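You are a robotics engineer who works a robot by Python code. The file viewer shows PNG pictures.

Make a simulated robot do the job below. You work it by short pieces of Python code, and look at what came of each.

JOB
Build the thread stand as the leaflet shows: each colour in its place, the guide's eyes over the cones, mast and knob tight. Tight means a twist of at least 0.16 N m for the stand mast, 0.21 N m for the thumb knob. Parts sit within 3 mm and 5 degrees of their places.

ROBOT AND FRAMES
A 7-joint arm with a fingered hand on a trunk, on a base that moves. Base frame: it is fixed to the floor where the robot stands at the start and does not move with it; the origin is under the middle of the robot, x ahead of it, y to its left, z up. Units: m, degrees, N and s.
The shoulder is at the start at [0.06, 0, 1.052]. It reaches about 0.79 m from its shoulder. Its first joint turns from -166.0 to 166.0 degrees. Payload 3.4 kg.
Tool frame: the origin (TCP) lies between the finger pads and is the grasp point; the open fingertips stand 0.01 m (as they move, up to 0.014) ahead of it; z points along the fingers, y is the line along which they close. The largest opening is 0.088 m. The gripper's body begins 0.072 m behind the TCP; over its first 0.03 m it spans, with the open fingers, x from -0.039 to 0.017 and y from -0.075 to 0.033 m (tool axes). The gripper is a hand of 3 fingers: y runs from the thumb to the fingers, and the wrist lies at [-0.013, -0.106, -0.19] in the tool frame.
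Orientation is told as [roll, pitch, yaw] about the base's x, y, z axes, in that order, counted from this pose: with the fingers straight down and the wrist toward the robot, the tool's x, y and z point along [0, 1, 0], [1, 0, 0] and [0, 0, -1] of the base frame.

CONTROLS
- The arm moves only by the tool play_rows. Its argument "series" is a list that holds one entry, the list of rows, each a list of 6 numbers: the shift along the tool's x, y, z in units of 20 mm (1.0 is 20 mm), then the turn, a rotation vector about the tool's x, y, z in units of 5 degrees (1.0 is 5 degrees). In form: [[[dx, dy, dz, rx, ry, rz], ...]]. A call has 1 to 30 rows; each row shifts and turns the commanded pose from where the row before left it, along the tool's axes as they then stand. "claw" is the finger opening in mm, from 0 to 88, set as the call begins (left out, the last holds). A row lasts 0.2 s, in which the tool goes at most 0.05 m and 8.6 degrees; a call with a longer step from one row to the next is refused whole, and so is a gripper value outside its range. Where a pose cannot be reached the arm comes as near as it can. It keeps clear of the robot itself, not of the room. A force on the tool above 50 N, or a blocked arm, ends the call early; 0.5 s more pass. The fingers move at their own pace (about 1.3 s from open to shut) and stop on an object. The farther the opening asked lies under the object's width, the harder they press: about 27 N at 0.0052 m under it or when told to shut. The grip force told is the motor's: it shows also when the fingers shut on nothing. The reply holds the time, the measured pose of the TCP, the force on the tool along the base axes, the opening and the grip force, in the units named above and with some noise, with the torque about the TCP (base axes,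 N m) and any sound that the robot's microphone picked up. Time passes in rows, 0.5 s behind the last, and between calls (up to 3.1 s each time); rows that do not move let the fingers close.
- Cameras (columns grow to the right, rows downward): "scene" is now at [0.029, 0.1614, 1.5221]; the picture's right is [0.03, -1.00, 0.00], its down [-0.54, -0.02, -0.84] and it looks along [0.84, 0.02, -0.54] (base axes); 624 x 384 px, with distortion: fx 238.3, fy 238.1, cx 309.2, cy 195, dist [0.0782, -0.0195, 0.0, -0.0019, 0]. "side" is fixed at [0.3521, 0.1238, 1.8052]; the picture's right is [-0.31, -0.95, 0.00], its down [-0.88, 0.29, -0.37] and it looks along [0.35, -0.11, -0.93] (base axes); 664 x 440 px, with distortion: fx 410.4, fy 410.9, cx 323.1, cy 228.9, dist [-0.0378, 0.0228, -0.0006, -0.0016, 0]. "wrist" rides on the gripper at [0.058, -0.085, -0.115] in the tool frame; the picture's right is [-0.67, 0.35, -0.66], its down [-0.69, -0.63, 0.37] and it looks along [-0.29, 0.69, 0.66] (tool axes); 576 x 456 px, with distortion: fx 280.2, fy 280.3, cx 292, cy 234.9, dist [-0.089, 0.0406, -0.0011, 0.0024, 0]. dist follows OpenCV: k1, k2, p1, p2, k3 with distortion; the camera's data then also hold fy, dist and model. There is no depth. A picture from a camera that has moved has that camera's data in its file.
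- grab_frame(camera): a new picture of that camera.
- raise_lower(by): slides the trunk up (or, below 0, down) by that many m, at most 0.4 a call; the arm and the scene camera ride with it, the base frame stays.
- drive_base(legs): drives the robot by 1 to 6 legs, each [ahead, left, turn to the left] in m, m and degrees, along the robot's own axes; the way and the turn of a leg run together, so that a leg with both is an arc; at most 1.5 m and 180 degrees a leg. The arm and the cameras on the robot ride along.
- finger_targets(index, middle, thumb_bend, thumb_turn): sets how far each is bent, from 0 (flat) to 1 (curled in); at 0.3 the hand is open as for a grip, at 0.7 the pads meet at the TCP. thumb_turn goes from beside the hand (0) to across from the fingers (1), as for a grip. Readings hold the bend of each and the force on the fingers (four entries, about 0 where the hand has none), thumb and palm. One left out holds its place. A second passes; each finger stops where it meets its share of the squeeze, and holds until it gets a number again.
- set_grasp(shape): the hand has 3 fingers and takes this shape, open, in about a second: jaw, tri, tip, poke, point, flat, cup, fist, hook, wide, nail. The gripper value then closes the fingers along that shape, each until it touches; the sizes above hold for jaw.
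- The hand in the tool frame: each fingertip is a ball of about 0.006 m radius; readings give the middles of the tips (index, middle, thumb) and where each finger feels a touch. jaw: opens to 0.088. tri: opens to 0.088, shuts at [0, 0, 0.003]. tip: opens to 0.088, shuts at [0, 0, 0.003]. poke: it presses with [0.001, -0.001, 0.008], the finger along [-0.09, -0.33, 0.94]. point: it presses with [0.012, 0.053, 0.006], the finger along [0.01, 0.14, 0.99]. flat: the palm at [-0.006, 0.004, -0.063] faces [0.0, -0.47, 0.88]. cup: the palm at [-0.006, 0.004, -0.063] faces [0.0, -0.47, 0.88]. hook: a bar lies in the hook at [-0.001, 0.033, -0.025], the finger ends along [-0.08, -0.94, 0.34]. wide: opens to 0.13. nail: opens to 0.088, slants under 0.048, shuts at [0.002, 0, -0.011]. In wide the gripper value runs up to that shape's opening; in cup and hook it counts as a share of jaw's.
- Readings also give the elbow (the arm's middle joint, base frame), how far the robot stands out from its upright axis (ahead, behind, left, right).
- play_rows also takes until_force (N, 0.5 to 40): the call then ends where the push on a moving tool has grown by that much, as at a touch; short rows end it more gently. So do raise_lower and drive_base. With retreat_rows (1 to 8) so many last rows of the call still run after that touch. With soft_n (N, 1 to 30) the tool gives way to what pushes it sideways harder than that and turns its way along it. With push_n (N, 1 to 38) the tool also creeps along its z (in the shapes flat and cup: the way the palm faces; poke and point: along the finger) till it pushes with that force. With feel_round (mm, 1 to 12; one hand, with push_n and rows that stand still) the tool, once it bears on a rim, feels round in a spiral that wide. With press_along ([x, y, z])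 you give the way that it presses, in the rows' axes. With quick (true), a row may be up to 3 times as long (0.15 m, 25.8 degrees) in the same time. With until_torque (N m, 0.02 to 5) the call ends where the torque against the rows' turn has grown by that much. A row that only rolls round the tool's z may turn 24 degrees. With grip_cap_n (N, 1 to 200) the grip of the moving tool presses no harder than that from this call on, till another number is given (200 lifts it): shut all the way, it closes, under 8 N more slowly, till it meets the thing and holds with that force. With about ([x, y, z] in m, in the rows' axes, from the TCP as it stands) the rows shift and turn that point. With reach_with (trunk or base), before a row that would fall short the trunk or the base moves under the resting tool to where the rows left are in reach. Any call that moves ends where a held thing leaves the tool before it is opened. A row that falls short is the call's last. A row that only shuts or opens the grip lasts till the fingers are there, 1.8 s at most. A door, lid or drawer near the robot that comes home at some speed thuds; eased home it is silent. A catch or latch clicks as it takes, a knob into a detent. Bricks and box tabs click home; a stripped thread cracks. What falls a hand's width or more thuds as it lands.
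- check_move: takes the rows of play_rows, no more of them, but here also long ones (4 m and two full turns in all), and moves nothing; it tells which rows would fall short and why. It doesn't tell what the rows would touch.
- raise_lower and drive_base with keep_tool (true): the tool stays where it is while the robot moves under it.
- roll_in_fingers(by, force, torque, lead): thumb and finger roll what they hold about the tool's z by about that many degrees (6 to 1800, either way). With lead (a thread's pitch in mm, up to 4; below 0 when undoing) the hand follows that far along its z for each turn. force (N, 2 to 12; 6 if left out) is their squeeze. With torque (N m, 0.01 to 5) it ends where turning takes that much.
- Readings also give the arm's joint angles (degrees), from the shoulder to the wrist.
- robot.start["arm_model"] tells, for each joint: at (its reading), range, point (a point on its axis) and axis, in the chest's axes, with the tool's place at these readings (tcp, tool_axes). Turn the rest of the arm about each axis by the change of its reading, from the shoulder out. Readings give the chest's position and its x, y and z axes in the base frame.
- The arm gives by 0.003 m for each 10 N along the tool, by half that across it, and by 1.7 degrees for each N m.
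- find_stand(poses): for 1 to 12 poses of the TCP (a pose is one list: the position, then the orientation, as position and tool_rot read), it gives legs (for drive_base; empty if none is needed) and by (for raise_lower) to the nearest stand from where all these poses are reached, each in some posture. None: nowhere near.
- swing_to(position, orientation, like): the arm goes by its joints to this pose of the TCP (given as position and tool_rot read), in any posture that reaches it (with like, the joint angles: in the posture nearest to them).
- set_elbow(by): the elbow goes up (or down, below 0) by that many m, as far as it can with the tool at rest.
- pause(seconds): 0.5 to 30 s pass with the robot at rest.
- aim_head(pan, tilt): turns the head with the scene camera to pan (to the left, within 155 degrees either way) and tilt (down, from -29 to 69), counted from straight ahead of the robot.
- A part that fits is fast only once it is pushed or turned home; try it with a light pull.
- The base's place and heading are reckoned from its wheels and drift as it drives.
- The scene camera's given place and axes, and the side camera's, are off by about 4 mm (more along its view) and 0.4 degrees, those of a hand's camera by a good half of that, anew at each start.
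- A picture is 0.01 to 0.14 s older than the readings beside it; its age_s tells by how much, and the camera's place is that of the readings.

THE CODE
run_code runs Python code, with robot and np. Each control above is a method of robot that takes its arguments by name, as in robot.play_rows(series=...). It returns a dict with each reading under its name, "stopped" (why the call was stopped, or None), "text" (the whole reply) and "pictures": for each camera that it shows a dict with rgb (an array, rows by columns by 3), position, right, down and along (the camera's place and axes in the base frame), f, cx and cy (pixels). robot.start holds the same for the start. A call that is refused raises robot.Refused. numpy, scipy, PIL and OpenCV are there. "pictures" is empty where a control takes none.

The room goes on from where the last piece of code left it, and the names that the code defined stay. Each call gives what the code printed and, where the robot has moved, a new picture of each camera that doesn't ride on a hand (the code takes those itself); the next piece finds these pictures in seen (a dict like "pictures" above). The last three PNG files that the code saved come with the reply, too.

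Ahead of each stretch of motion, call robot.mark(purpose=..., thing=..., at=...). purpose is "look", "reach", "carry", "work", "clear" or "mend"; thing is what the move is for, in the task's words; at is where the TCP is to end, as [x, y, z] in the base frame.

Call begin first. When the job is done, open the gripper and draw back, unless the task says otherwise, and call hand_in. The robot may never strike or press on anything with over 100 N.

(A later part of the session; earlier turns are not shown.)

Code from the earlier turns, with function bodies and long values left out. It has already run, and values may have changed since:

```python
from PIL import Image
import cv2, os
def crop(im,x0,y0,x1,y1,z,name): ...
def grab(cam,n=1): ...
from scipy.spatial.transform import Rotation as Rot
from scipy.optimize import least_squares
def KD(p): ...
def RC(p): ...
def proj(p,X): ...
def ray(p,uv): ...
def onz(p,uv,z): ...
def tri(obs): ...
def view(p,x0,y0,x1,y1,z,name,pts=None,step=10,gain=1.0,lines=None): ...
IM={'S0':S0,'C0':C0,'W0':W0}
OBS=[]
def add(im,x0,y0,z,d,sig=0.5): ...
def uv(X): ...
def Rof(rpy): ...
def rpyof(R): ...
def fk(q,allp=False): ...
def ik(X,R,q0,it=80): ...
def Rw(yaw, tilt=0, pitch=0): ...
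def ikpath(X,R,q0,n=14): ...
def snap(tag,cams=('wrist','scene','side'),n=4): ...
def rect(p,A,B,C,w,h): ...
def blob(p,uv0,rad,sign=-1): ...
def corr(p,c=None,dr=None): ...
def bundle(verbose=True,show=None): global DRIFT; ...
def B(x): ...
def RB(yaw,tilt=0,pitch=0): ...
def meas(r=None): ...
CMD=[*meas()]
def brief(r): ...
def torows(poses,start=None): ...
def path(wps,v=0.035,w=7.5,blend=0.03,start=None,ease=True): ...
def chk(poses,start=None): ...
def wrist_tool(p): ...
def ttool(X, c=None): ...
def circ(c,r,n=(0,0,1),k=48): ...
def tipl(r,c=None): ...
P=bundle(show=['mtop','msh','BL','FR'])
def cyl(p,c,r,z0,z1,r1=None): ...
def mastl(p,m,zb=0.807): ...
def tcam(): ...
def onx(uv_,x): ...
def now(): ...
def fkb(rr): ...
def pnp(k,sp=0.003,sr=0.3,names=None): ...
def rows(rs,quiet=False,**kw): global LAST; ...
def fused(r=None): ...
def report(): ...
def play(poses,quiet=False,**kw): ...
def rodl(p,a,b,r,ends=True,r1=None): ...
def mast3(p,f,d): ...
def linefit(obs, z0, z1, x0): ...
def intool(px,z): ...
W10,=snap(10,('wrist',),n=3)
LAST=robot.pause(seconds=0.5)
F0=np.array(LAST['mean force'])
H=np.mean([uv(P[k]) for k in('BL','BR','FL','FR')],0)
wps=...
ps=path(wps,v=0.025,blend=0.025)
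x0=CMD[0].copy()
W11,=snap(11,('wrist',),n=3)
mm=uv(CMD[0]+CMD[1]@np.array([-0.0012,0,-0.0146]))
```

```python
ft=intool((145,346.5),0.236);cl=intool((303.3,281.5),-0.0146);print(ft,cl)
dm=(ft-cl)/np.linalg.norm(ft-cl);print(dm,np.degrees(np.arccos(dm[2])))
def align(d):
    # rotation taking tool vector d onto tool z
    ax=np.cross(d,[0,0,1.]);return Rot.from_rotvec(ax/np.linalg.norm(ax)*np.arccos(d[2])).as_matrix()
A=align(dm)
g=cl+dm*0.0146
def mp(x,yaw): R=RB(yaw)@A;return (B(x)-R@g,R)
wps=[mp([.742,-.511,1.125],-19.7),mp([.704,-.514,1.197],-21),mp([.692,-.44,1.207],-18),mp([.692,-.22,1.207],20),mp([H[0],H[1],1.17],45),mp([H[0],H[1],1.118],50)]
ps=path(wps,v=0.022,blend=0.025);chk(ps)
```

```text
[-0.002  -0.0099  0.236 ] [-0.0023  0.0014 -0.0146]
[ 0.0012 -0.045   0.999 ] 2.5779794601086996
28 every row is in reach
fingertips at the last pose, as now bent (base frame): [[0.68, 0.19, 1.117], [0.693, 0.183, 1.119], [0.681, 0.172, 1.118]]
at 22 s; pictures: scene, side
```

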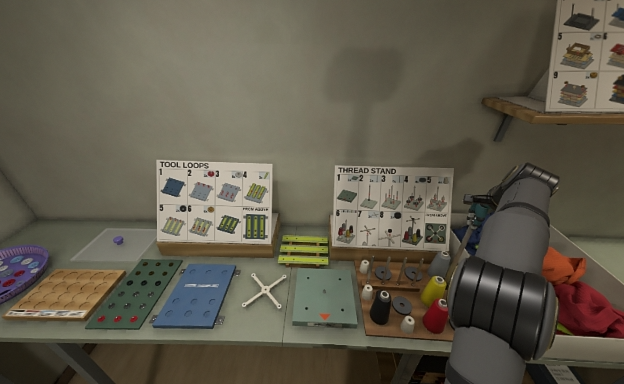

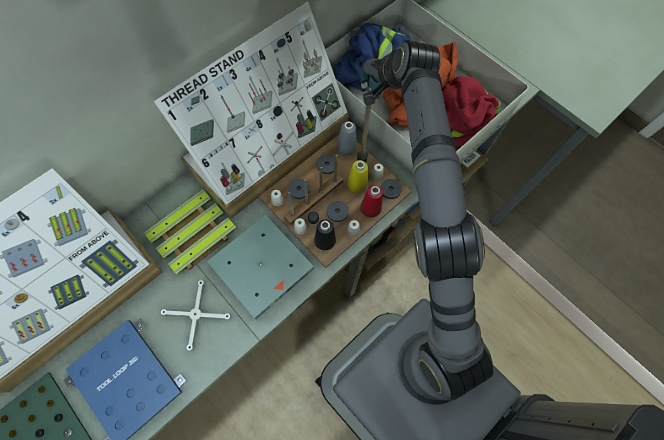

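```python
play(ps)
W12,C12,S12=snap(12,n=5)
print(LAST['fingertips'])
f=CMD[0]+CMD[1]@(cl+dm*.27);d=-(CMD[1]@dm);print(uv(f))
view(W12,0,200,365,456,3.4,'a.png',lines=mast3(W12,f,d),pts=proj(corr(W12),[P[k] for k in('BL','BR','FL','FR')]+[B(H)]),gain=1.3,step=20)
a=view(S12,215,170,305,305,7,None,lines=mast3(S12,f,d),gain=1.3);b=view(C12,285,200,375,335,7,None,lines=mast3(C12,f,d),gain=1.3)
Image.fromarray(np.hstack([a,b])).save('b.png')
```

```text
t 27.7 uv [ 0.6951 -0.1151  1.1188] rot [ 0.4 -2.5 50. ] F [ 0.2  0.  -2.2] T [-0.023  0.021  0.   ] w 0.0018 gf 9.8 ff [9.3, 3.7, 0.1, 0.0, 8.7, 0.0] q [-10.7, 7.7, -7.6, 88.9, 34.1, 58.9, -57.9] stopped: None
   | touch: [[0.003, 0.0052, 0.0035], [-0.007, 0.0028, 0.0025], [-0.0014, -0.0057, 0.0023]]
   | joints allow a turn about the tool's z of: [150.0, -70.0]
    cam [ 0.6957 -0.114   1.118 ] [ 0.3  -2.51 50.18]    fk [ 0.6964 -0.1148  1.1187] [ 0.37 -2.47 50.08]    fused [ 0.6957 -0.1146  1.1185] [ 0.36 -2.49 50.08]
    aim [ 0.6986 -0.1148  1.118 ]
[[0.0051, 0.0078, 0.0042], [-0.0092, 0.0044, 0.0031], [-0.0017, -0.0099, 0.0029]]
[ 0.6962 -0.1146  0.8631]
at 28 s; pictures: scene, side, a.png, b.png
```

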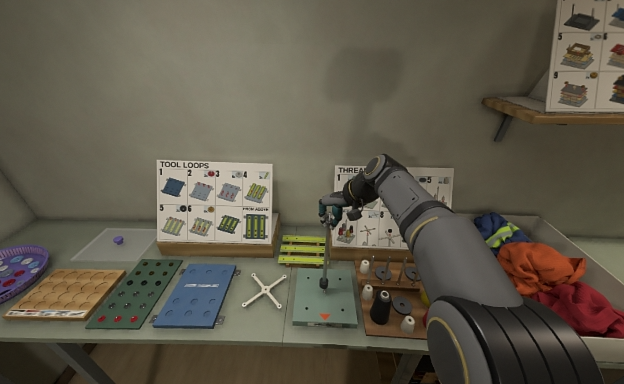

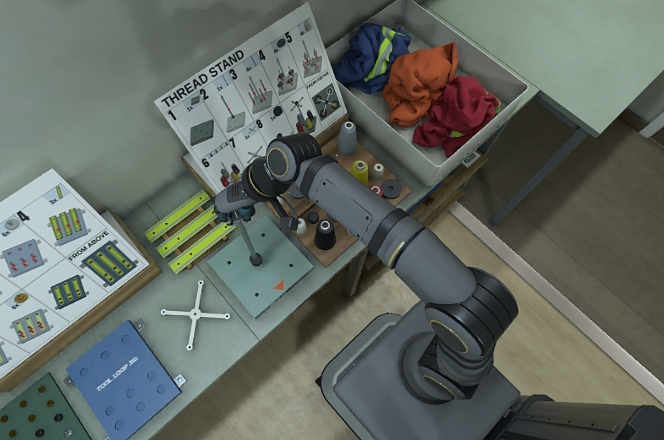

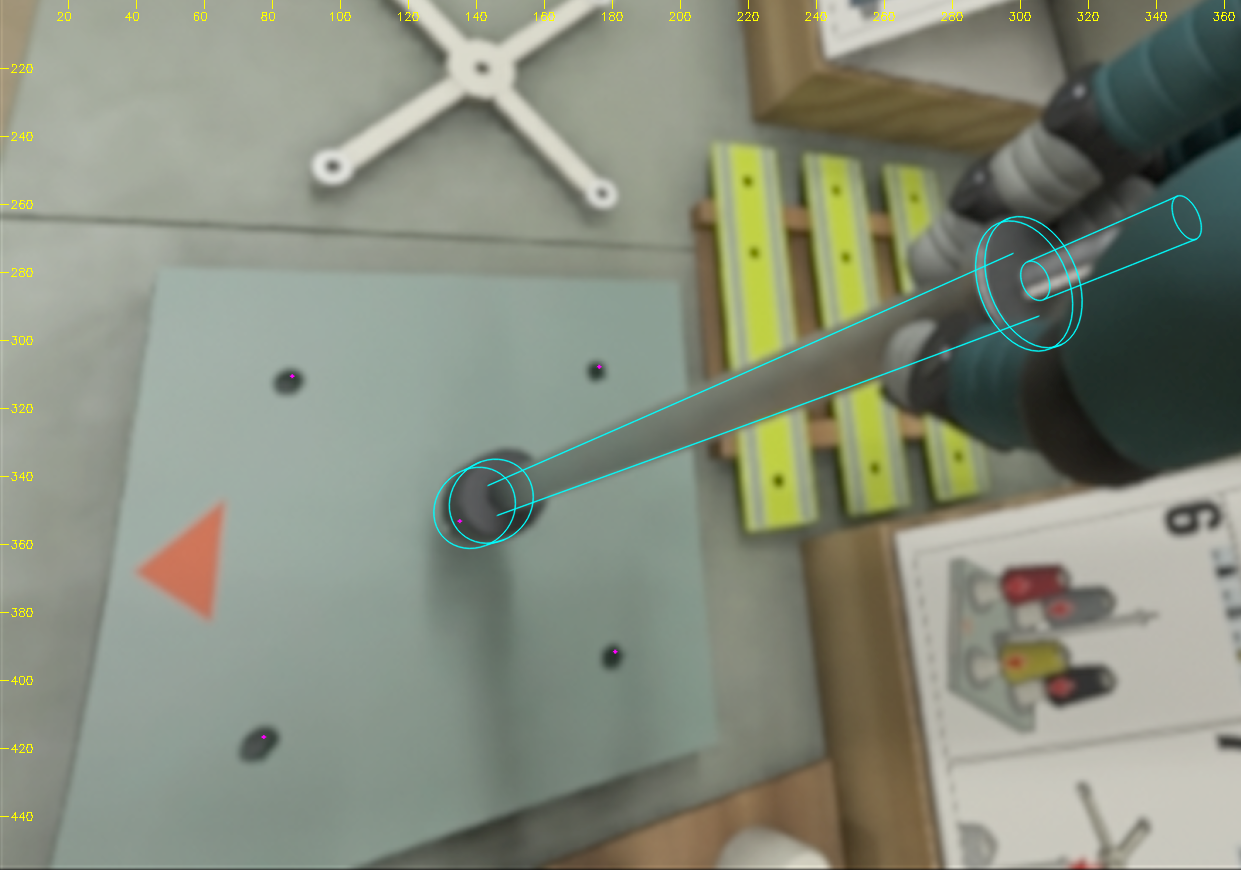

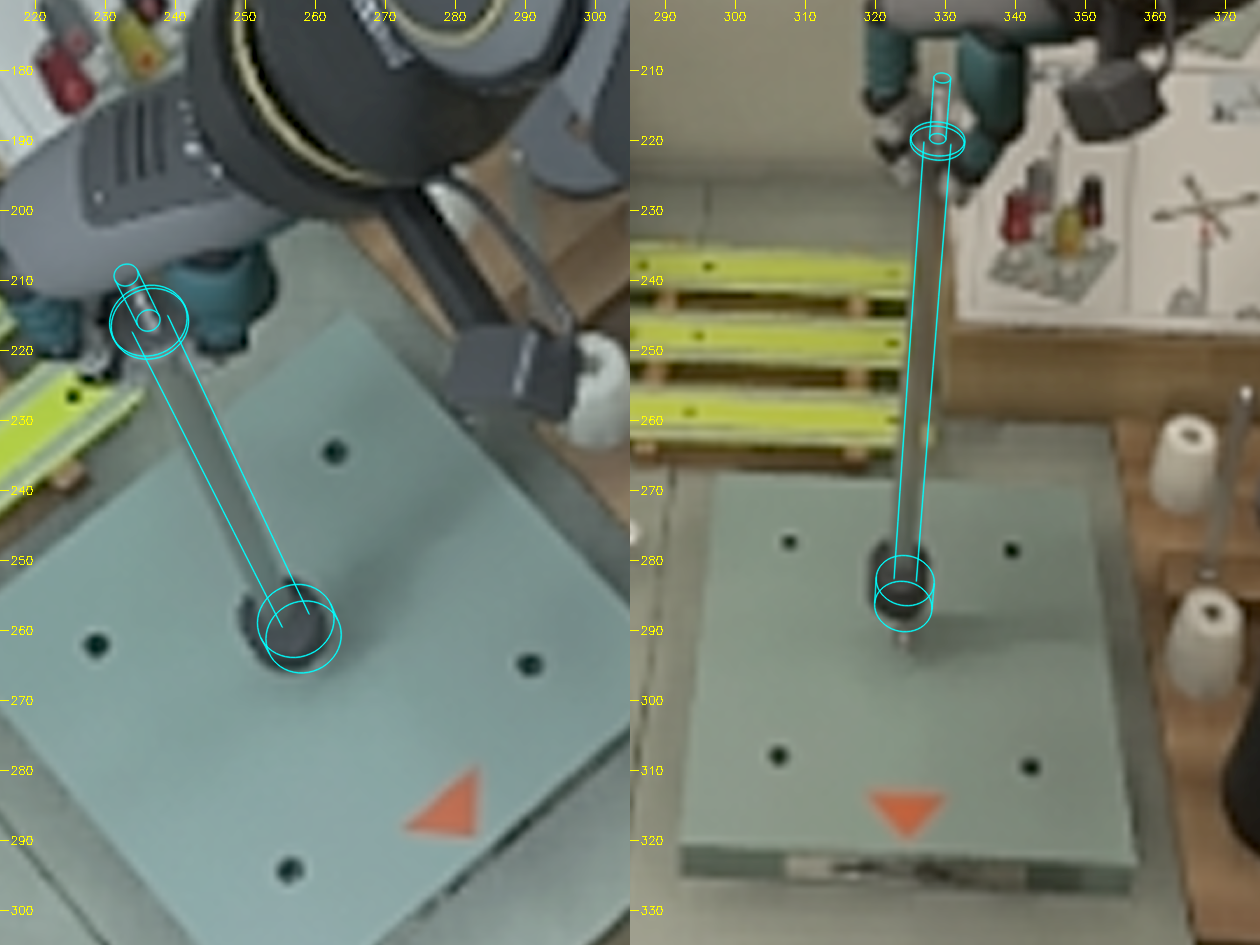

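```python
from scipy.ndimage import map_coordinates, gaussian_filter
from scipy.spatial import ConvexHull
def fixed(q): q=dict(q);q['done']=True;return q
def Q(p): return p if p.get('done') else fixed(corr(p))
def resample(L,step=1.0,closed=False):
    L=np.array(L)
    if closed: L=np.vstack([L,L[:1]])
    s=np.r_[0,np.cumsum(np.linalg.norm(np.diff(L,axis=0),axis=1))];t=np.arange(step/2,s[-1],step)
    f=lambda t:np.c_[np.interp(t,s,L[:,0]),np.interp(t,s,L[:,1])]
    X=f(t);T=f(t+.5)-f(t-.5);T/=np.linalg.norm(T,axis=1)[:,None]+1e-9
    return X,np.c_[T[:,1],-T[:,0]]
def hull(q,a,b,r,r1=None):
    r1=r if r1 is None else r1;n=np.array(b)-np.array(a)
    X=np.vstack([proj(q,circ(a,r,n,72)),proj(q,circ(b,r1,n,72))]);H_=X[ConvexHull(X).vertices];return np.vstack([H_,H_[:1]])
def edges(q,L,rng=3,step=1.0,keep=None,ming=2.5):
    im=q['rgb'].astype(float);X,N=resample(L,step);t=np.arange(-rng-1,rng+1.01,0.25);out=[]
    S=X[:,None]+t[None,:,None]*N[:,None];T=np.c_[-N[:,1],N[:,0]]
    I=np.mean([np.stack([map_coordinates(im[...,c],[(S+k*T[:,None])[...,1],(S+k*T[:,None])[...,0]],order=1,mode='nearest') for c in range(3)],-1) for k in(-.7,0,.7)],0)
    G=np.linalg.norm(I[:,4:]-I[:,:-4],axis=2)/1.73;G=gaussian_filter(G,(0,1.5));tt=t[2:-2]
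    for i in range(len(X)):
        if not(2<X[i,0]<im.shape[1]-3 and 2<X[i,1]<im.shape[0]-3): continue
        if keep is not None and not keep(X[i]): continue
        j=np.argmax(G[i])
        if j in(0,len(tt)-1) or G[i,j]<ming: continue
        a,b,c=G[i,j-1:j+2];out.append(X[i]+N[i]*(tt[j]+0.25*0.5*(a-c)/(a-2*b+c-1e-9)))
    return np.array(out).reshape(-1,2)
def sdist(L,E):
    A=L[:-1];D=L[1:]-A;l2=(D**2).sum(1)+1e-12
    t=np.clip(((E[:,None]-A)*D).sum(2)/l2,0,1);C=A+t[...,None]*D;d=np.linalg.norm(E[:,None]-C,axis=2);j=d.argmin(1);i=np.arange(len(E))
    return d[i,j]*np.sign(D[j,0]*(E[:,1]-A[j,1])-D[j,1]*(E[:,0]-A[j,0]))
def edgefit(model,x0,sig,rngs=(4,2.5,1.5),verbose=True):
    # model(x) -> list of (picture, polyline, keep, weight)
    x=np.array(x0,float)
    for rg in rngs:
        M=model(x);E=[edges(m[0],m[1],rg,keep=m[2]) for m in M]
        def f(y):
            return np.concatenate([sdist(m[1],e)*m[3] for m,e in zip(model(y),E) if len(e)]+[(y-x0)/sig])
        s=least_squares(f,x,loss='cauchy',f_scale=0.7,x_scale=np.array(sig),diff_step=None);x=s.x
    if verbose: print('edgefit',x,[(len(e),round(float(np.median(np.abs(sdist(m[1],e)))),2)) for m,e in zip(model(x),E) if len(e)])
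    return x,E
def reg(k,names=('BL','BR','FL','FR'),rad=None,sp=0.002,sr=0.15):
    p=IM[k];q=corr(p)
    for n in names:
        u0=proj(q,P[n])[0];dist=np.linalg.norm(P[n]-q['position']);rr=rad or max(3.5,0.0045/dist*q['f']*1.3+2)
        if not(rr<u0[0]<q['rgb'].shape[1]-rr and rr<u0[1]<q['rgb'].shape[0]-rr): continue
        u=blob(p,u0,rr);OBS[:]=[o for o in OBS if not(o[0]==k and o[1]==n)];OBS.append((k,n,u,0.2))
    q,x,R=pnp(k,sp=sp,sr=sr);return fixed(q),x,R
W13,C13,S13=snap(13,n=6)
qw,xw,Rw_=reg('W13');qc,_,_=reg('C13');qs,_,_=reg('S13')
def inside(L): 
    c=L.astype(np.float32);return lambda u:cv2.pointPolygonTest(c,(float(u[0]),float(u[1])),True)<-1.5
def mastmodel(x):
    f=B(x[:3]);d=B([x[3],x[4],.27]);d/=np.linalg.norm(d);M=[]
    for q in(qw,qc,qs):
        rod=hull(q,f+x[5]*d,f+.26*d,.005)
        M.append((q,hull(q,f,f+x[5]*d,x[6]),inside(rod),1.0))
        for L in rodl(q,f+.05*d,f+.21*d,.005,False): M.append((q,L,None,0.4))
    return M
x,E=edgefit(mastmodel,[.7005,-.1135,.864,-.004,-.001,.018,.013],[.005,.005,.003,.01,.01,.002,.001])
MM=x;M=mastmodel(x)
a=view(qw,115,300,215,380,7,None,lines=[m[1] for m in M[:3]],pts=np.vstack(E[:3]),gain=1.3)
b=view(qc,308,258,338,298,14,None,lines=[m[1] for m in M[3:6]],pts=np.vstack(E[3:6]),gain=1.3)
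c=view(qs,240,235,270,275,14,None,lines=[m[1] for m in M[6:]],pts=np.vstack(E[6:]),gain=1.3)
Image.fromarray(np.hstack([a,b,c])).save('a.png')
print('H',H)
```

```text
W13 shift mm [0.2385 1.2311 1.3526] rot [ 0.0628 -0.0517  0.0125] res [ 0.4 -0.   0.2 -0.6  0.3  0.3 -0.6  0.1]
  tool [ 0.696  -0.1126  1.1194] [ 0.2974 -2.5898 50.1879]
C13 shift mm [ 0.1891  0.0471 -0.1803] rot [ 0.0142  0.0032 -0.0251] res [ 0.2 -0.1  0.   0.3 -0.1 -0.1 -0.2 -0.1]
  tool [ 0.334  -0.0669  1.4159] [ 47.5205  -8.6939 -18.686 ]
S13 shift mm [-0.1019  0.0574  0.1568] rot [-0.0026 -0.0036 -0.004 ] res [-0.   0.2  0.1 -0.5  0.1  0.  -0.2  0.3]
  tool [ 0.3977 -0.0469  1.654 ] [ 34.5776  24.5279 -64.7173]
edgefit [ 0.6992 -0.1113  0.8675 -0.0078 -0.0047  0.0219  0.0137] [(79, 0.12), (79, 0.7), (78, 0.97), (27, 0.16), (36, 0.19), (24, 0.42), (33, 0.1), (26, 0.8), (26, 0.22)]
H [ 0.7008 -0.1158  0.827 ]
at 28 s; pictures: a.png
```

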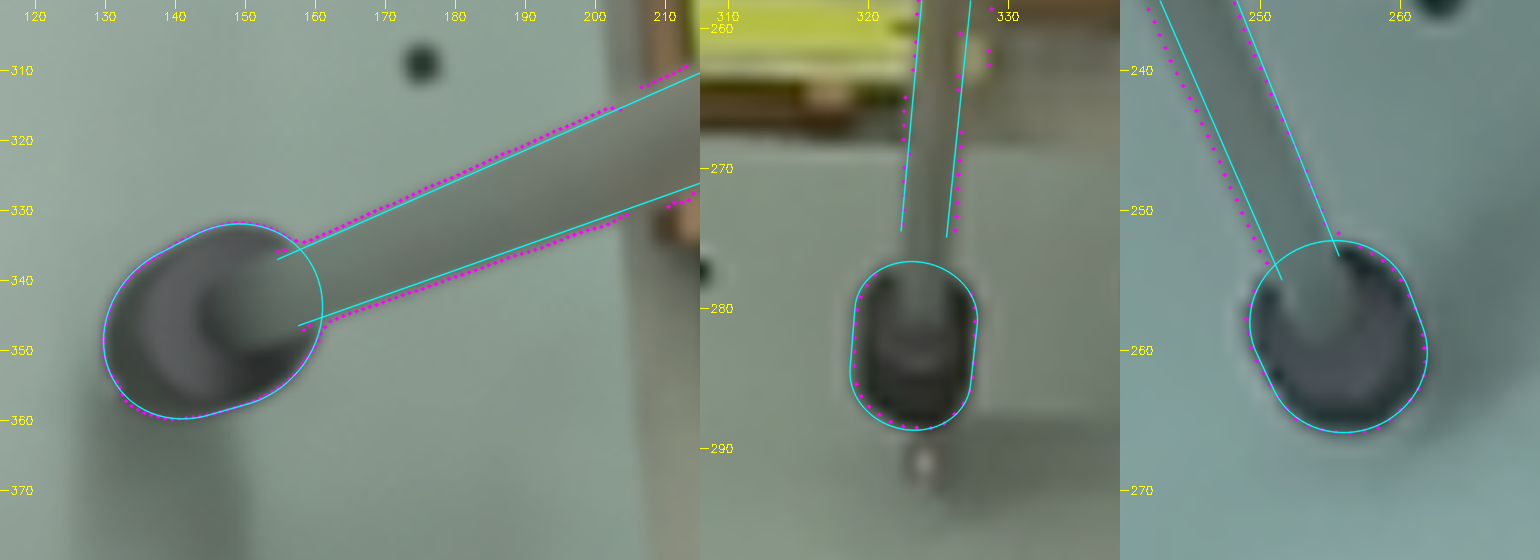

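```python
GP=uv(xw+Rw_@np.array([-0.002,0.0002,0.003]));print('grip',GP)
def mastmodel(x,qq=None):
    f=B(x[:3]);d=B([x[3],x[4],GP[2]])-f;d/=np.linalg.norm(d);M=[]
    for q in qq or (qw,qc,qs):
        rod=hull(q,f+x[5]*d,f+.26*d,.006)
        M.append((q,hull(q,f,f+x[5]*d,x[6]),inside(rod),1.0))
        for L in rodl(q,f+.05*d,f+.21*d,x[7],False): M.append((q,L,None,0.4))
    return M
x,E=edgefit(mastmodel,[.6992,-.1113,.8665,GP[0],GP[1],.022,.0137,.006],[.005,.005,.003,.0007,.0007,.002,.001,.0005],rngs=(2.5,1.5,1.2))
MM=x;M=mastmodel(x)
a=view(qw,115,300,215,380,7,None,lines=[m[1] for m in M[:3]],pts=np.vstack(E[:3]),gain=1.3)
b=view(qc,308,258,338,298,14,None,lines=[m[1] for m in M[3:6]]+cyl(qc|{'cam':'scene'},H,.003,.827,.838)*0,pts=np.vstack(E[3:6]),gain=1.3)
c=view(qs,240,235,270,275,14,None,lines=[m[1] for m in M[6:]],pts=np.vstack(E[6:]),gain=1.3)
Image.fromarray(np.hstack([a,b,c])).save('a.png')
o=[]
for k,z in(('W1',16),('W0',16),('C1',16),('S0',16)):
    q=Q(IM[k]);u=proj(q,B(H))[0]
    o.append(np.vstack([view(q,u[0]-10,u[1]-13,u[0]+10,u[1]+7,z,None,lines=l,step=5) for l in(rodl(q,B(H),B(H+[0,0,.01]),.003),None)]))
Image.fromarray(np.hstack([i[:640,:320] for i in o])).save('b.png')
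```

```text
grip [ 0.6978 -0.1136  1.1164]
edgefit [ 0.699  -0.1114  0.8676  0.6973 -0.1144  0.0218  0.0136  0.0059] [(77, 0.11), (88, 0.13), (83, 0.11), (26, 0.13), (38, 0.44), (24, 0.27), (32, 0.11), (28, 0.28), (29, 0.12)]
at 28 s; pictures: a.png, b.png
```

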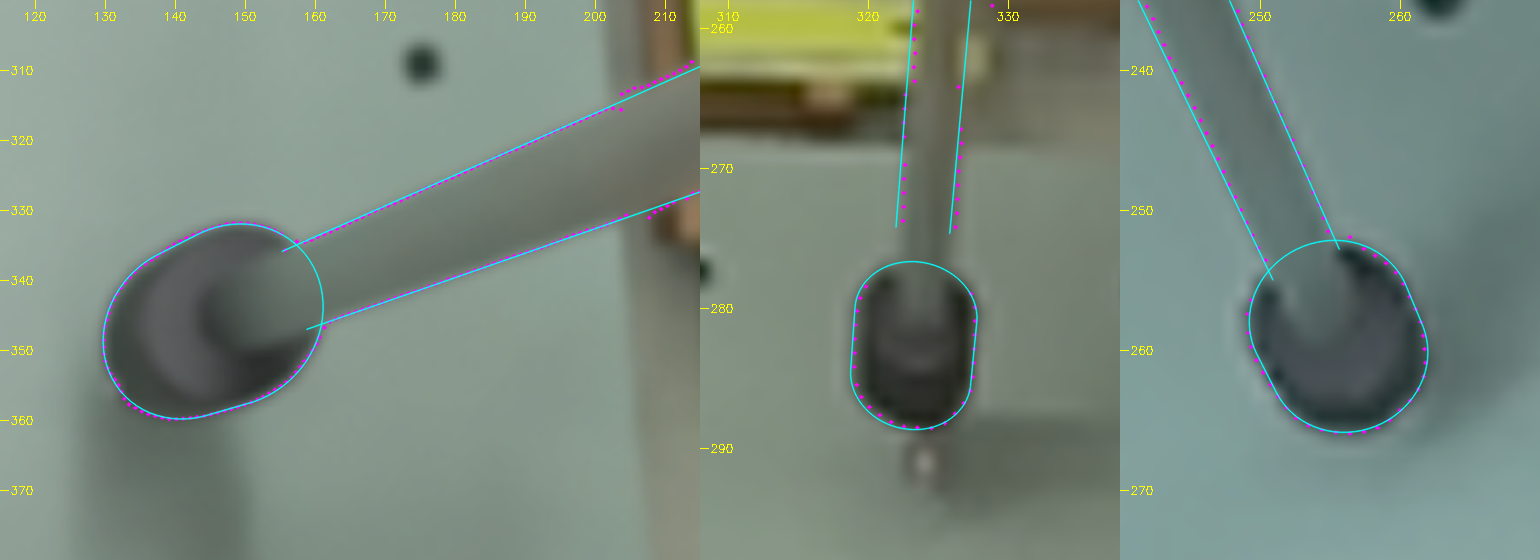

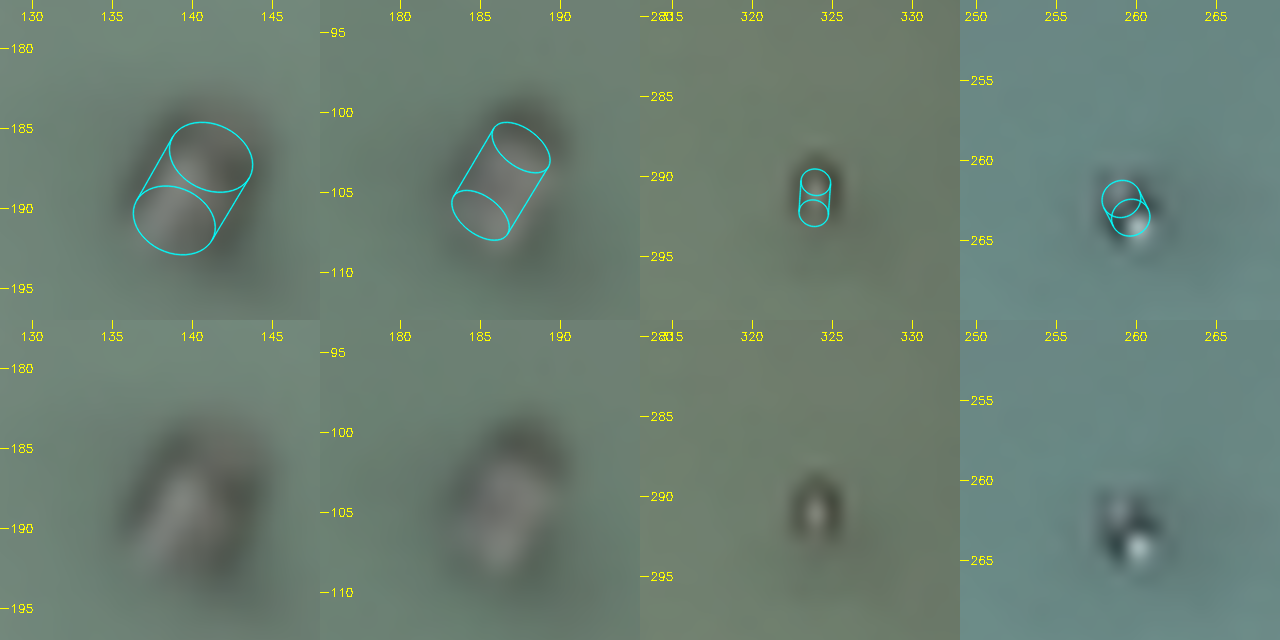

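```python
def rigid(f,d,f2,d2=np.array([0,0,1.])):
    d=d/np.linalg.norm(d);ax=np.cross(d,d2);a=np.arcsin(np.linalg.norm(ax))
    D=Rot.from_rotvec(ax/(np.linalg.norm(ax)+1e-12)*a).as_matrix()
    return lambda x,R:(f2+D@(x-f),D@R)
f=B(MM[:3]);d=B([MM[3],MM[4],GP[2]])-f
CMD[:]=xw,Rw_
T=rigid(f,d,B([H[0],H[1],0.844]))
tg=T(xw,Rw_)
play(path([(tg[0]+[0,0,0.008],tg[1]),tg],v=0.008,blend=0.004))
def mastlook(k,z):
    global qw,qc,qs,GP,xw,Rw_,MM
    snap(k,n=5)
    qw,xw,Rw_=reg('W%d'%k);qc,_,_=reg('C%d'%k);qs,_,_=reg('S%d'%k)
    GP=uv(xw+Rw_@np.array([-0.002,0.0002,0.003]));print('grip',GP)
    x,E=edgefit(mastmodel,[H[0],H[1],z,GP[0],GP[1],.0218,.0136,.0059],[.005,.005,.002,.0007,.0007,.0003,.0002,.0002],rngs=(3.5,2,1.2))
    MM=x;M=mastmodel(x);print('foot-H',(x[:2]-H[:2])*1000,'top-H',(x[3:5]-H[:2])*1000)
    u=proj(qw,B(x[:3]))[0]
    a=view(qw,u[0]-25,u[1]-50,u[0]+75,u[1]+30,7,None,lines=[m[1] for m in M[:3]],pts=np.vstack(E[:3]),gain=1.3)
    b=view(qc,308,263,338,303,14,None,lines=[m[1] for m in M[3:6]],pts=np.vstack(E[3:6]),gain=1.3)
    c=view(qs,242,237,272,277,14,None,lines=[m[1] for m in M[6:]],pts=np.vstack(E[6:]),gain=1.3)
    Image.fromarray(np.hstack([a[:560],b,c])).save('a.png')
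mastlook(14,.844)
```

```text
t 29.1 uv [ 0.701  -0.117   1.0964] rot [ 0.1 -2.2 50.2] F [ 0.4  0.4 -0.9] T [ 0.021  0.023 -0.01 ] w 0.0018 gf 10.4 ff [9.4, 3.6, 0.1, 0.0, 8.9, 0.1] q [-10.3, 9.0, -7.4, 91.1, 35.0, 56.1, -60.4] stopped: None
   | touch: [[0.0028, 0.0054, 0.0044], [-0.0059, 0.0029, 0.0029], [-0.0006, -0.0059, 0.0028]]
   | joints allow a turn about the tool's z of: [150.0, -70.0]
    cam [ 0.7009 -0.1155  1.096 ] [ 0.01 -2.04 50.26]    fk [ 0.7016 -0.1172  1.0971] [-0.01 -2.07 50.13]    fused [ 0.7012 -0.1166  1.0965] [ 0.04 -2.1  50.19]
    aim [ 0.6995 -0.114   1.0958]
W14 shift mm [0.2529 0.65   1.3784] rot [ 0.0178 -0.0889  0.0619] res [ 0.7  0.1  0.5 -0.4 -0.4  0.7 -0.4 -0.4]
  tool [ 0.7013 -0.1147  1.0976] [-0.045  -2.1125 50.3278]
C14 shift mm [ 0.1264  0.0852 -0.1356] rot [ 0.0159  0.0033 -0.0271] res [ 0.3 -0.2  0.   0.3 -0.2 -0.  -0.1 -0.1]
  tool [ 0.334  -0.0669  1.416 ] [ 47.5225  -8.6894 -18.6879]
S14 shift mm [-0.0967  0.0718  0.154 ] rot [-0.0012 -0.0031 -0.0127] res [-0.   0.2  0.3 -0.5  0.1  0.1 -0.3  0.3]
  tool [ 0.3977 -0.0468  1.654 ] [ 34.5777  24.5293 -64.7259]
grip [ 0.7031 -0.1157  1.0946]
edgefit [ 0.7031 -0.1153  0.8447  0.7028 -0.1164  0.0218  0.0137  0.0059] [(77, 0.16), (86, 0.11), (83, 0.07), (26, 0.12), (36, 0.34), (28, 0.17), (32, 0.25), (28, 0.26), (28, 0.09)]
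foot-H [2.369  0.4918] top-H [ 2.0407 -0.6284]
at 29 s; pictures: scene, side, a.png
```

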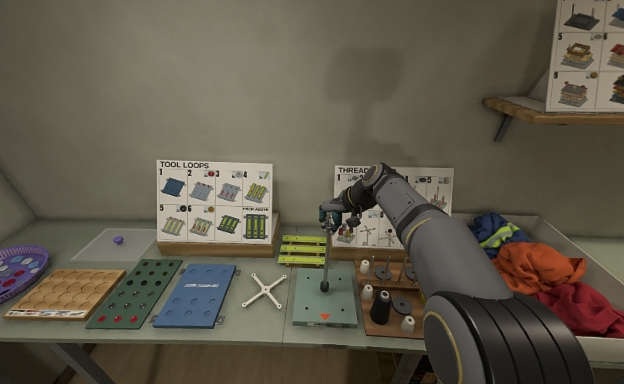

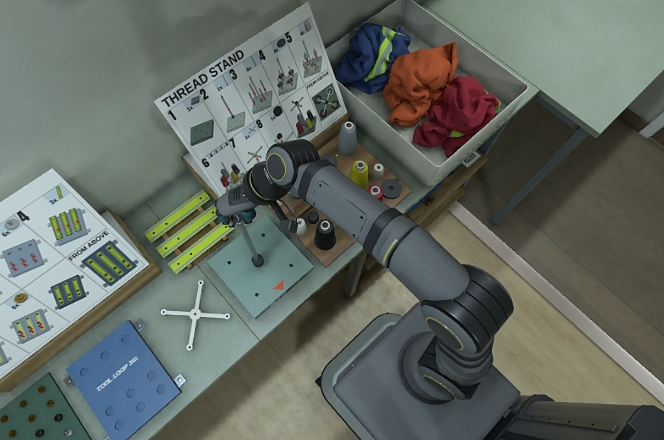

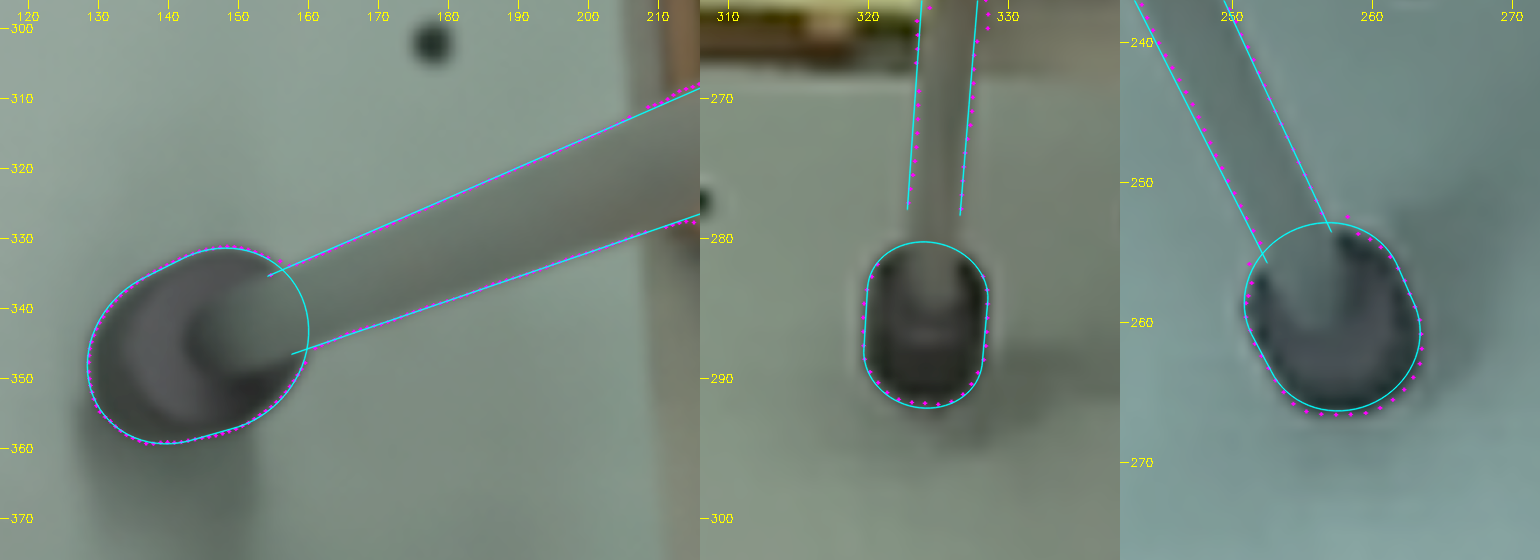

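```python
mastlook(15,.844)
```

```text
W15 shift mm [0.2429 0.6473 1.38  ] rot [ 0.0178 -0.0902  0.0615] res [ 0.7  0.   0.5 -0.4 -0.4  0.7 -0.5 -0.4]
  tool [ 0.7013 -0.1147  1.0976] [-0.046  -2.1133 50.3274]
C15 shift mm [ 0.1479  0.0902 -0.1603] rot [ 0.0163  0.0037 -0.028 ] res [ 0.3 -0.2  0.   0.3 -0.2 -0.1 -0.2 -0.1]
  tool [ 0.334  -0.0669  1.4159] [ 47.5227  -8.6888 -18.6888]
S15 shift mm [-0.086   0.0661  0.1371] rot [-0.0011 -0.0029 -0.0128] res [-0.   0.2  0.3 -0.5  0.1  0.  -0.3  0.3]
  tool [ 0.3977 -0.0469  1.654 ] [ 34.5776  24.5295 -64.7261]
grip [ 0.703  -0.1157  1.0946]
edgefit [ 0.7031 -0.1153  0.8447  0.7028 -0.1164  0.0218  0.0137  0.0059] [(77, 0.15), (86, 0.12), (82, 0.07), (26, 0.12), (36, 0.34), (27, 0.14), (32, 0.24), (28, 0.28), (28, 0.09)]
foot-H [2.3541 0.488 ] top-H [ 2.039  -0.6179]
at 29 s; pictures: a.png
```

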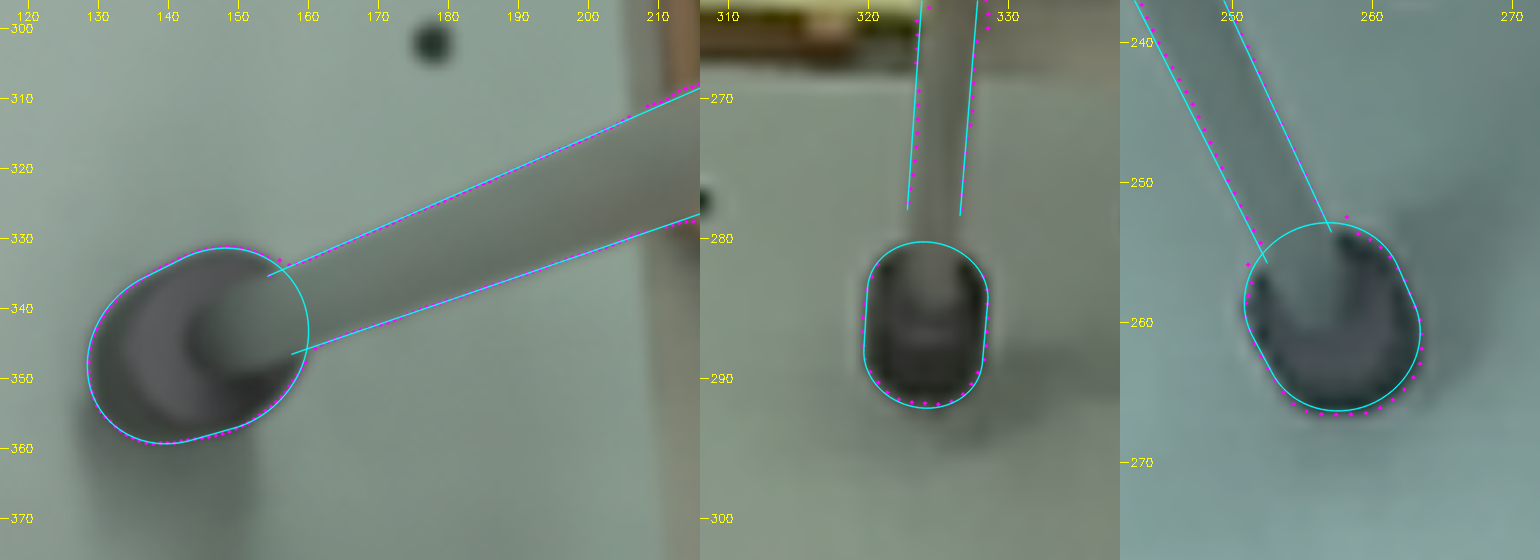

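```python
CMD[:]=xw,Rw_
x1=xw+B([-.0020,-.0004,-.001])
ps=[(x1,Rw_),(x1,Rw_)]+[(x1-[0,0,0.0015*i],Rw_) for i in range(1,11)]
play(ps,until_force=2.5)
mastlook(16,.838)
```

```text
t 31.7 uv [ 0.6998 -0.1161  1.0861] rot [ 0.3 -1.8 50.1] F [ 1.3  0.4 -2. ] T [-0.003 -0.031 -0.01 ] w 0.0017 gf 10.0 ff [10.2, 4.2, 0.1, 0.0, 8.4, 0.1] q [-10.2, 9.3, -7.2, 92.8, 35.6, 54.9, -61.4] stopped: stopped in row 10: the force on the tool changed by as much as was asked; the commanded pose now lies on the row's line, as far along as the tool got
   | touch: [[0.0029, 0.0051, 0.004], [-0.006, 0.0045, 0.0033], [-0.0019, -0.0048, 0.0018]]
   | joints allow a turn about the tool's z of: [150.0, -80.0]
   | stopped in row 10: the force on the tool changed by as much as was asked; the commanded pose now lies on the row's line, as far along as the tool got
    cam [ 0.7005 -0.1155  1.0854] [ 0.19 -1.79 50.22]    fk [ 0.7008 -0.1162  1.0856] [ 0.41 -1.69 50.18]    fused [ 0.7004 -0.116   1.0857] [ 0.3  -1.76 50.16]
    aim [ 0.6993 -0.1151  1.0816]
W16 shift mm [-0.3429  0.7667  0.1756] rot [ 0.0089 -0.0439  0.0741] res [ 0.4  0.2  0.5 -0.7 -0.1  0.7 -0.6 -0.2]
  tool [ 0.7002 -0.1146  1.0857] [ 0.1577 -1.823  50.2903]
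C16 shift mm [ 0.2858 -0.0036 -0.2704] rot [ 0.0062  0.0023 -0.0114] res [ 0.1 -0.1 -0.   0.4  0.1 -0.  -0.2 -0.2]
  tool [ 0.3346 -0.0667  1.4157] [ 47.5014  -8.6778 -18.6687]
S16 shift mm [-0.0985  0.0672  0.1449] rot [-0.0024 -0.004  -0.0051] res [ 0.   0.2  0.1 -0.5  0.1  0.1 -0.2  0.3]
  tool [ 0.3977 -0.0468  1.654 ] [ 34.5781  24.5279 -64.7182]
grip [ 0.7019 -0.1157  1.0827]
edgefit [ 0.7003 -0.116   0.8353  0.7017 -0.116   0.0218  0.0137  0.0059] [(77, 0.13), (89, 0.11), (88, 0.07), (26, 0.12), (35, 0.25), (32, 0.11), (31, 0.06), (27, 0.3), (27, 0.07)]
foot-H [-0.4566 -0.2644] top-H [ 0.968  -0.2658]
at 32 s; pictures: scene, side, a.png
```

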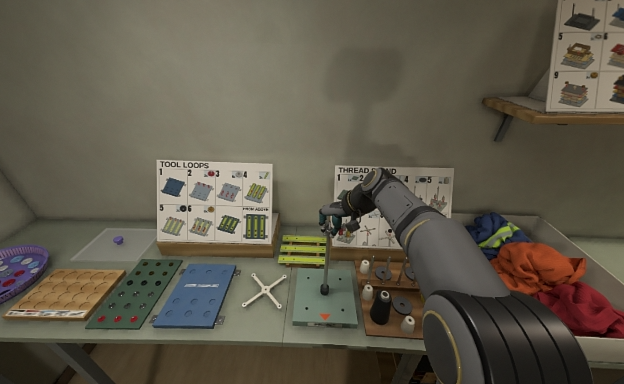

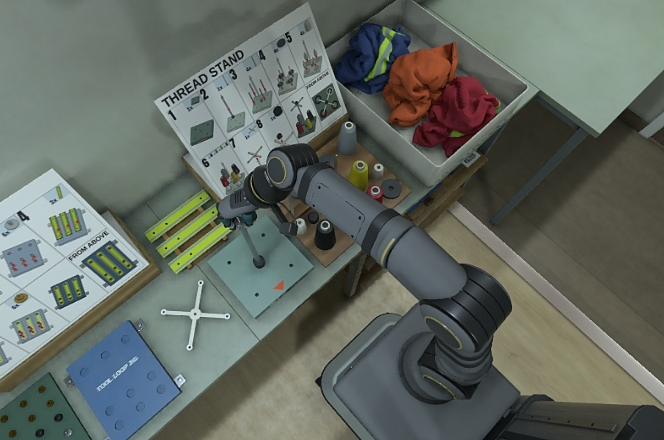

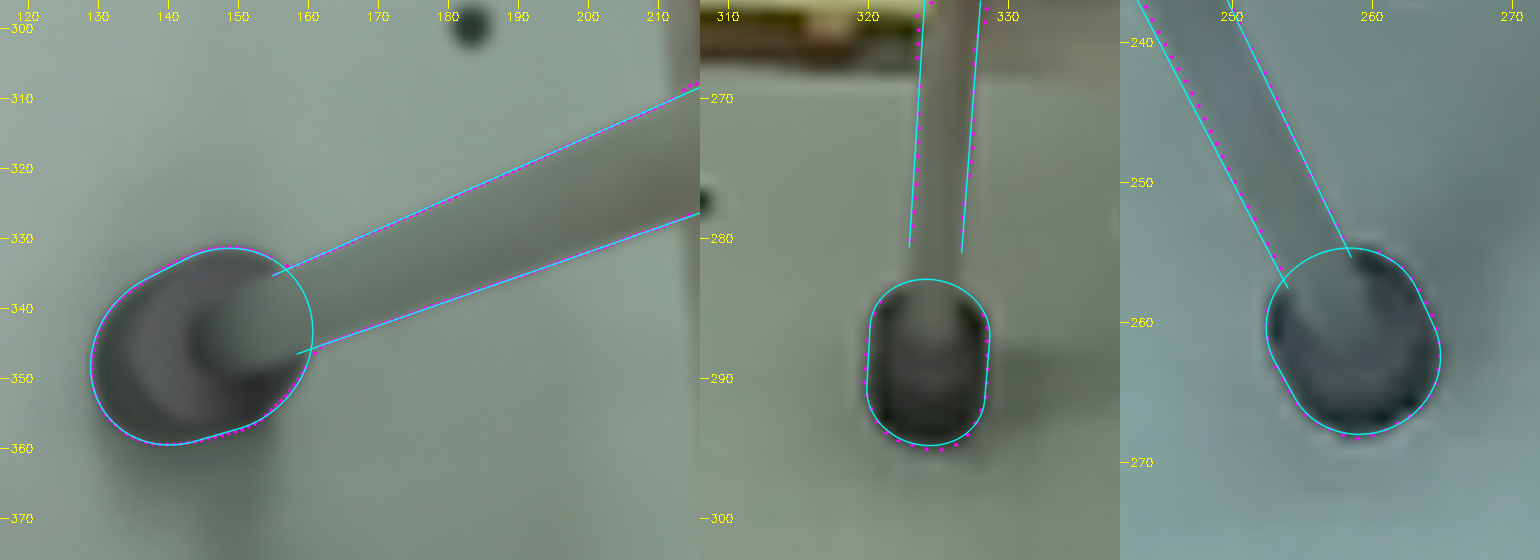

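```python
LAST=robot.pause(seconds=1.0);brief(LAST);CMD[:]=fused();report()
```

```text
t 32.7 uv [ 0.6998 -0.1161  1.0862] rot [ 0.3 -1.8 50.1] F [ 0.6  0.7 -2.3] T [-0.004 -0.009 -0.04 ] w 0.0017 gf 9.6 ff [10.2, 4.3, 0.1, 0.0, 8.5, 0.1] q [-10.2, 9.2, -7.2, 92.8, 35.6, 54.8, -61.4] stopped: None
   | mean force: [1.14, 1.72, -2.37]
   | touch: [[0.0031, 0.005, 0.0041], [-0.0056, 0.0045, 0.0027], [-0.001, -0.0055, 0.0023]]
    cam [ 0.7005 -0.1155  1.0856] [ 0.18 -1.8  50.21]    fk [ 0.701  -0.1163  1.0865] [ 0.28 -1.82 50.13]    fused [ 0.7005 -0.116   1.0861] [ 0.25 -1.81 50.14]
at 33 s; pictures: scene, side
```

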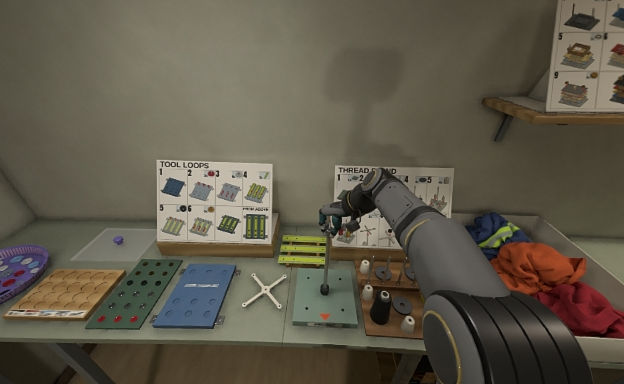

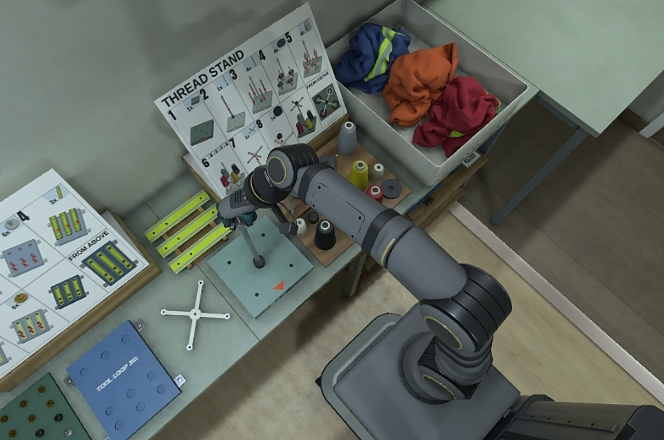

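```python
def turn_about(c,deg,step=8,start=None,dz=0,shift=np.zeros(3)):
    x,R=start or CMD;n=int(np.ceil(abs(deg)/step));ps=[]
    for i in range(1,n+1):
        D=Rot.from_euler('z',deg*i/n,degrees=True).as_matrix()
        ps.append((c+D@(x-c)+[0,0,dz*i/n]+shift*min(1,i/2),D@R))
    return ps
c=CMD[0]+CMD[1]@np.array([-0.002,0.0002,0.003])
ps=turn_about(c,-120,shift=np.array([.0003,.0005,0]));chk(ps)
robot.mark(purpose='work',thing='stand mast',at=ps[-1][0].round(3).tolist())
play(ps,push_n=2,until_torque=0.2)
print(LAST['fingertips'])
```

```text
15 every row is in reach
fingertips at the last pose, as now bent (base frame): [[0.698, 0.179, 1.084], [0.685, 0.171, 1.084], [0.682, 0.187, 1.084]]
t 36.3 uv [ 0.7022 -0.1158  1.0843] rot [  0.4  -2.  -69.7] F [-2.5  0.3 -0.7] T [-0.02   0.053  0.05 ] w 0.0017 gf 10.0 ff [9.4, 3.7, 0.0, 0.0, 9.4, 0.1] q [-33.9, 25.7, -7.3, 70.9, -35.4, 89.1, 99.7] stopped: None
   | touch: [[0.0018, 0.0041, 0.003], [-0.0061, 0.0031, 0.0026], [-0.0002, -0.007, 0.0013]]
   | joints allow a turn about the tool's z of: [30.0, -190.0]
    cam [ 0.7034 -0.1174  1.0856] [  0.43  -2.02 -69.71]    fk [ 0.7031 -0.1176  1.0847] [  0.34  -1.89 -69.85]    fused [ 0.7029 -0.1169  1.0849] [  0.39  -1.97 -69.76]
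    aim [ 0.7044 -0.1157  1.0861]
[[0.0053, 0.0062, 0.0035], [-0.0088, 0.0055, 0.0036], [-0.0002, -0.0101, 0.0036]]
at 36 s; pictures: scene, side
```

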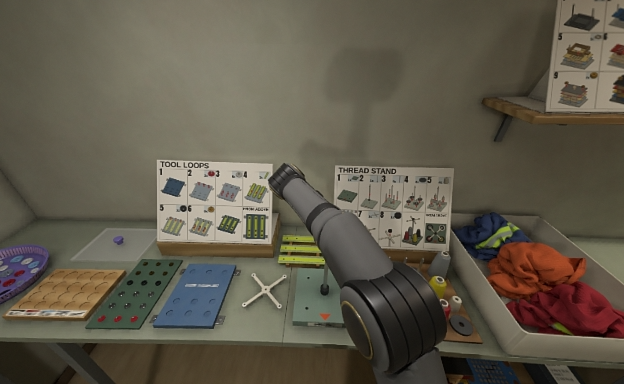

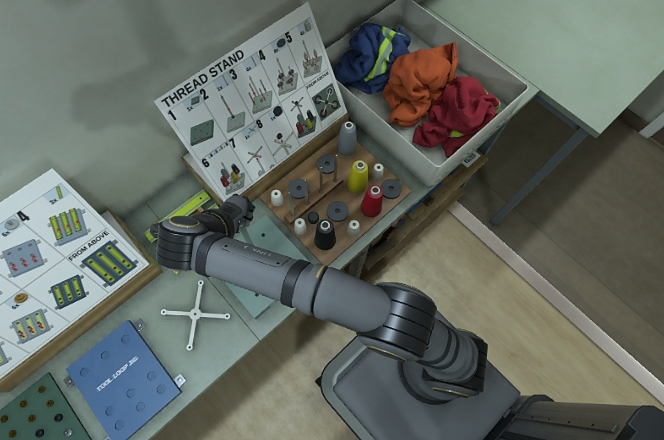

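```python
W17,C17,S17=snap(17,n=6)
qw,xw,Rw_=reg('W17')
qc=Q(C17)
def mm2(x):
    f=B([H[0]+x[0],H[1]+x[1],x[2]]);d=np.array([0,0,1.]);M=[]
    for q in (qw,):
        rod=hull(q,f+.0218*d,f+.26*d,.006)
        M.append((q,hull(q,f,f+.0218*d,.0137),inside(rod),1.0))
    return M
x,E=edgefit(mm2,[0,0,.833],[.0003,.0003,.005])
f=B([H[0],H[1],x[2]])
L=[mm2(x)[0][1]]+rodl(qw,f+[0,0,.0218],f+[0,0,.264],.006,False)+rodl(qw,f+[0,0,.264],f+[0,0,.267],.010)
view(qw,0,200,365,456,3.4,'a.png',lines=L,pts=proj(qw,[P[k] for k in('BL','BR','FL','FR')]),gain=1.3,step=20)
a=view(qc,308,268,338,303,16,None,lines=[hull(qc,f,f+[0,0,.0218],.0137)],gain=1.3);b=view(qc,308,268,338,303,16,None,gain=1.3)
Image.fromarray(np.hstack([a,b])).save('b.png')
```

```text
W17 shift mm [-0.4948 -0.301  -1.4625] rot [0.013  0.0233 0.0057] res [-0.5 -0.1  0.5  0.8  0.2 -0.2 -0.2 -0.4]
  tool [ 0.7028 -0.1177  1.0841] [  0.4105  -2.0011 -69.7014]
edgefit [ 0.0002 -0.      0.8338] [(77, 0.06)]
at 36 s; pictures: a.png, b.png
```

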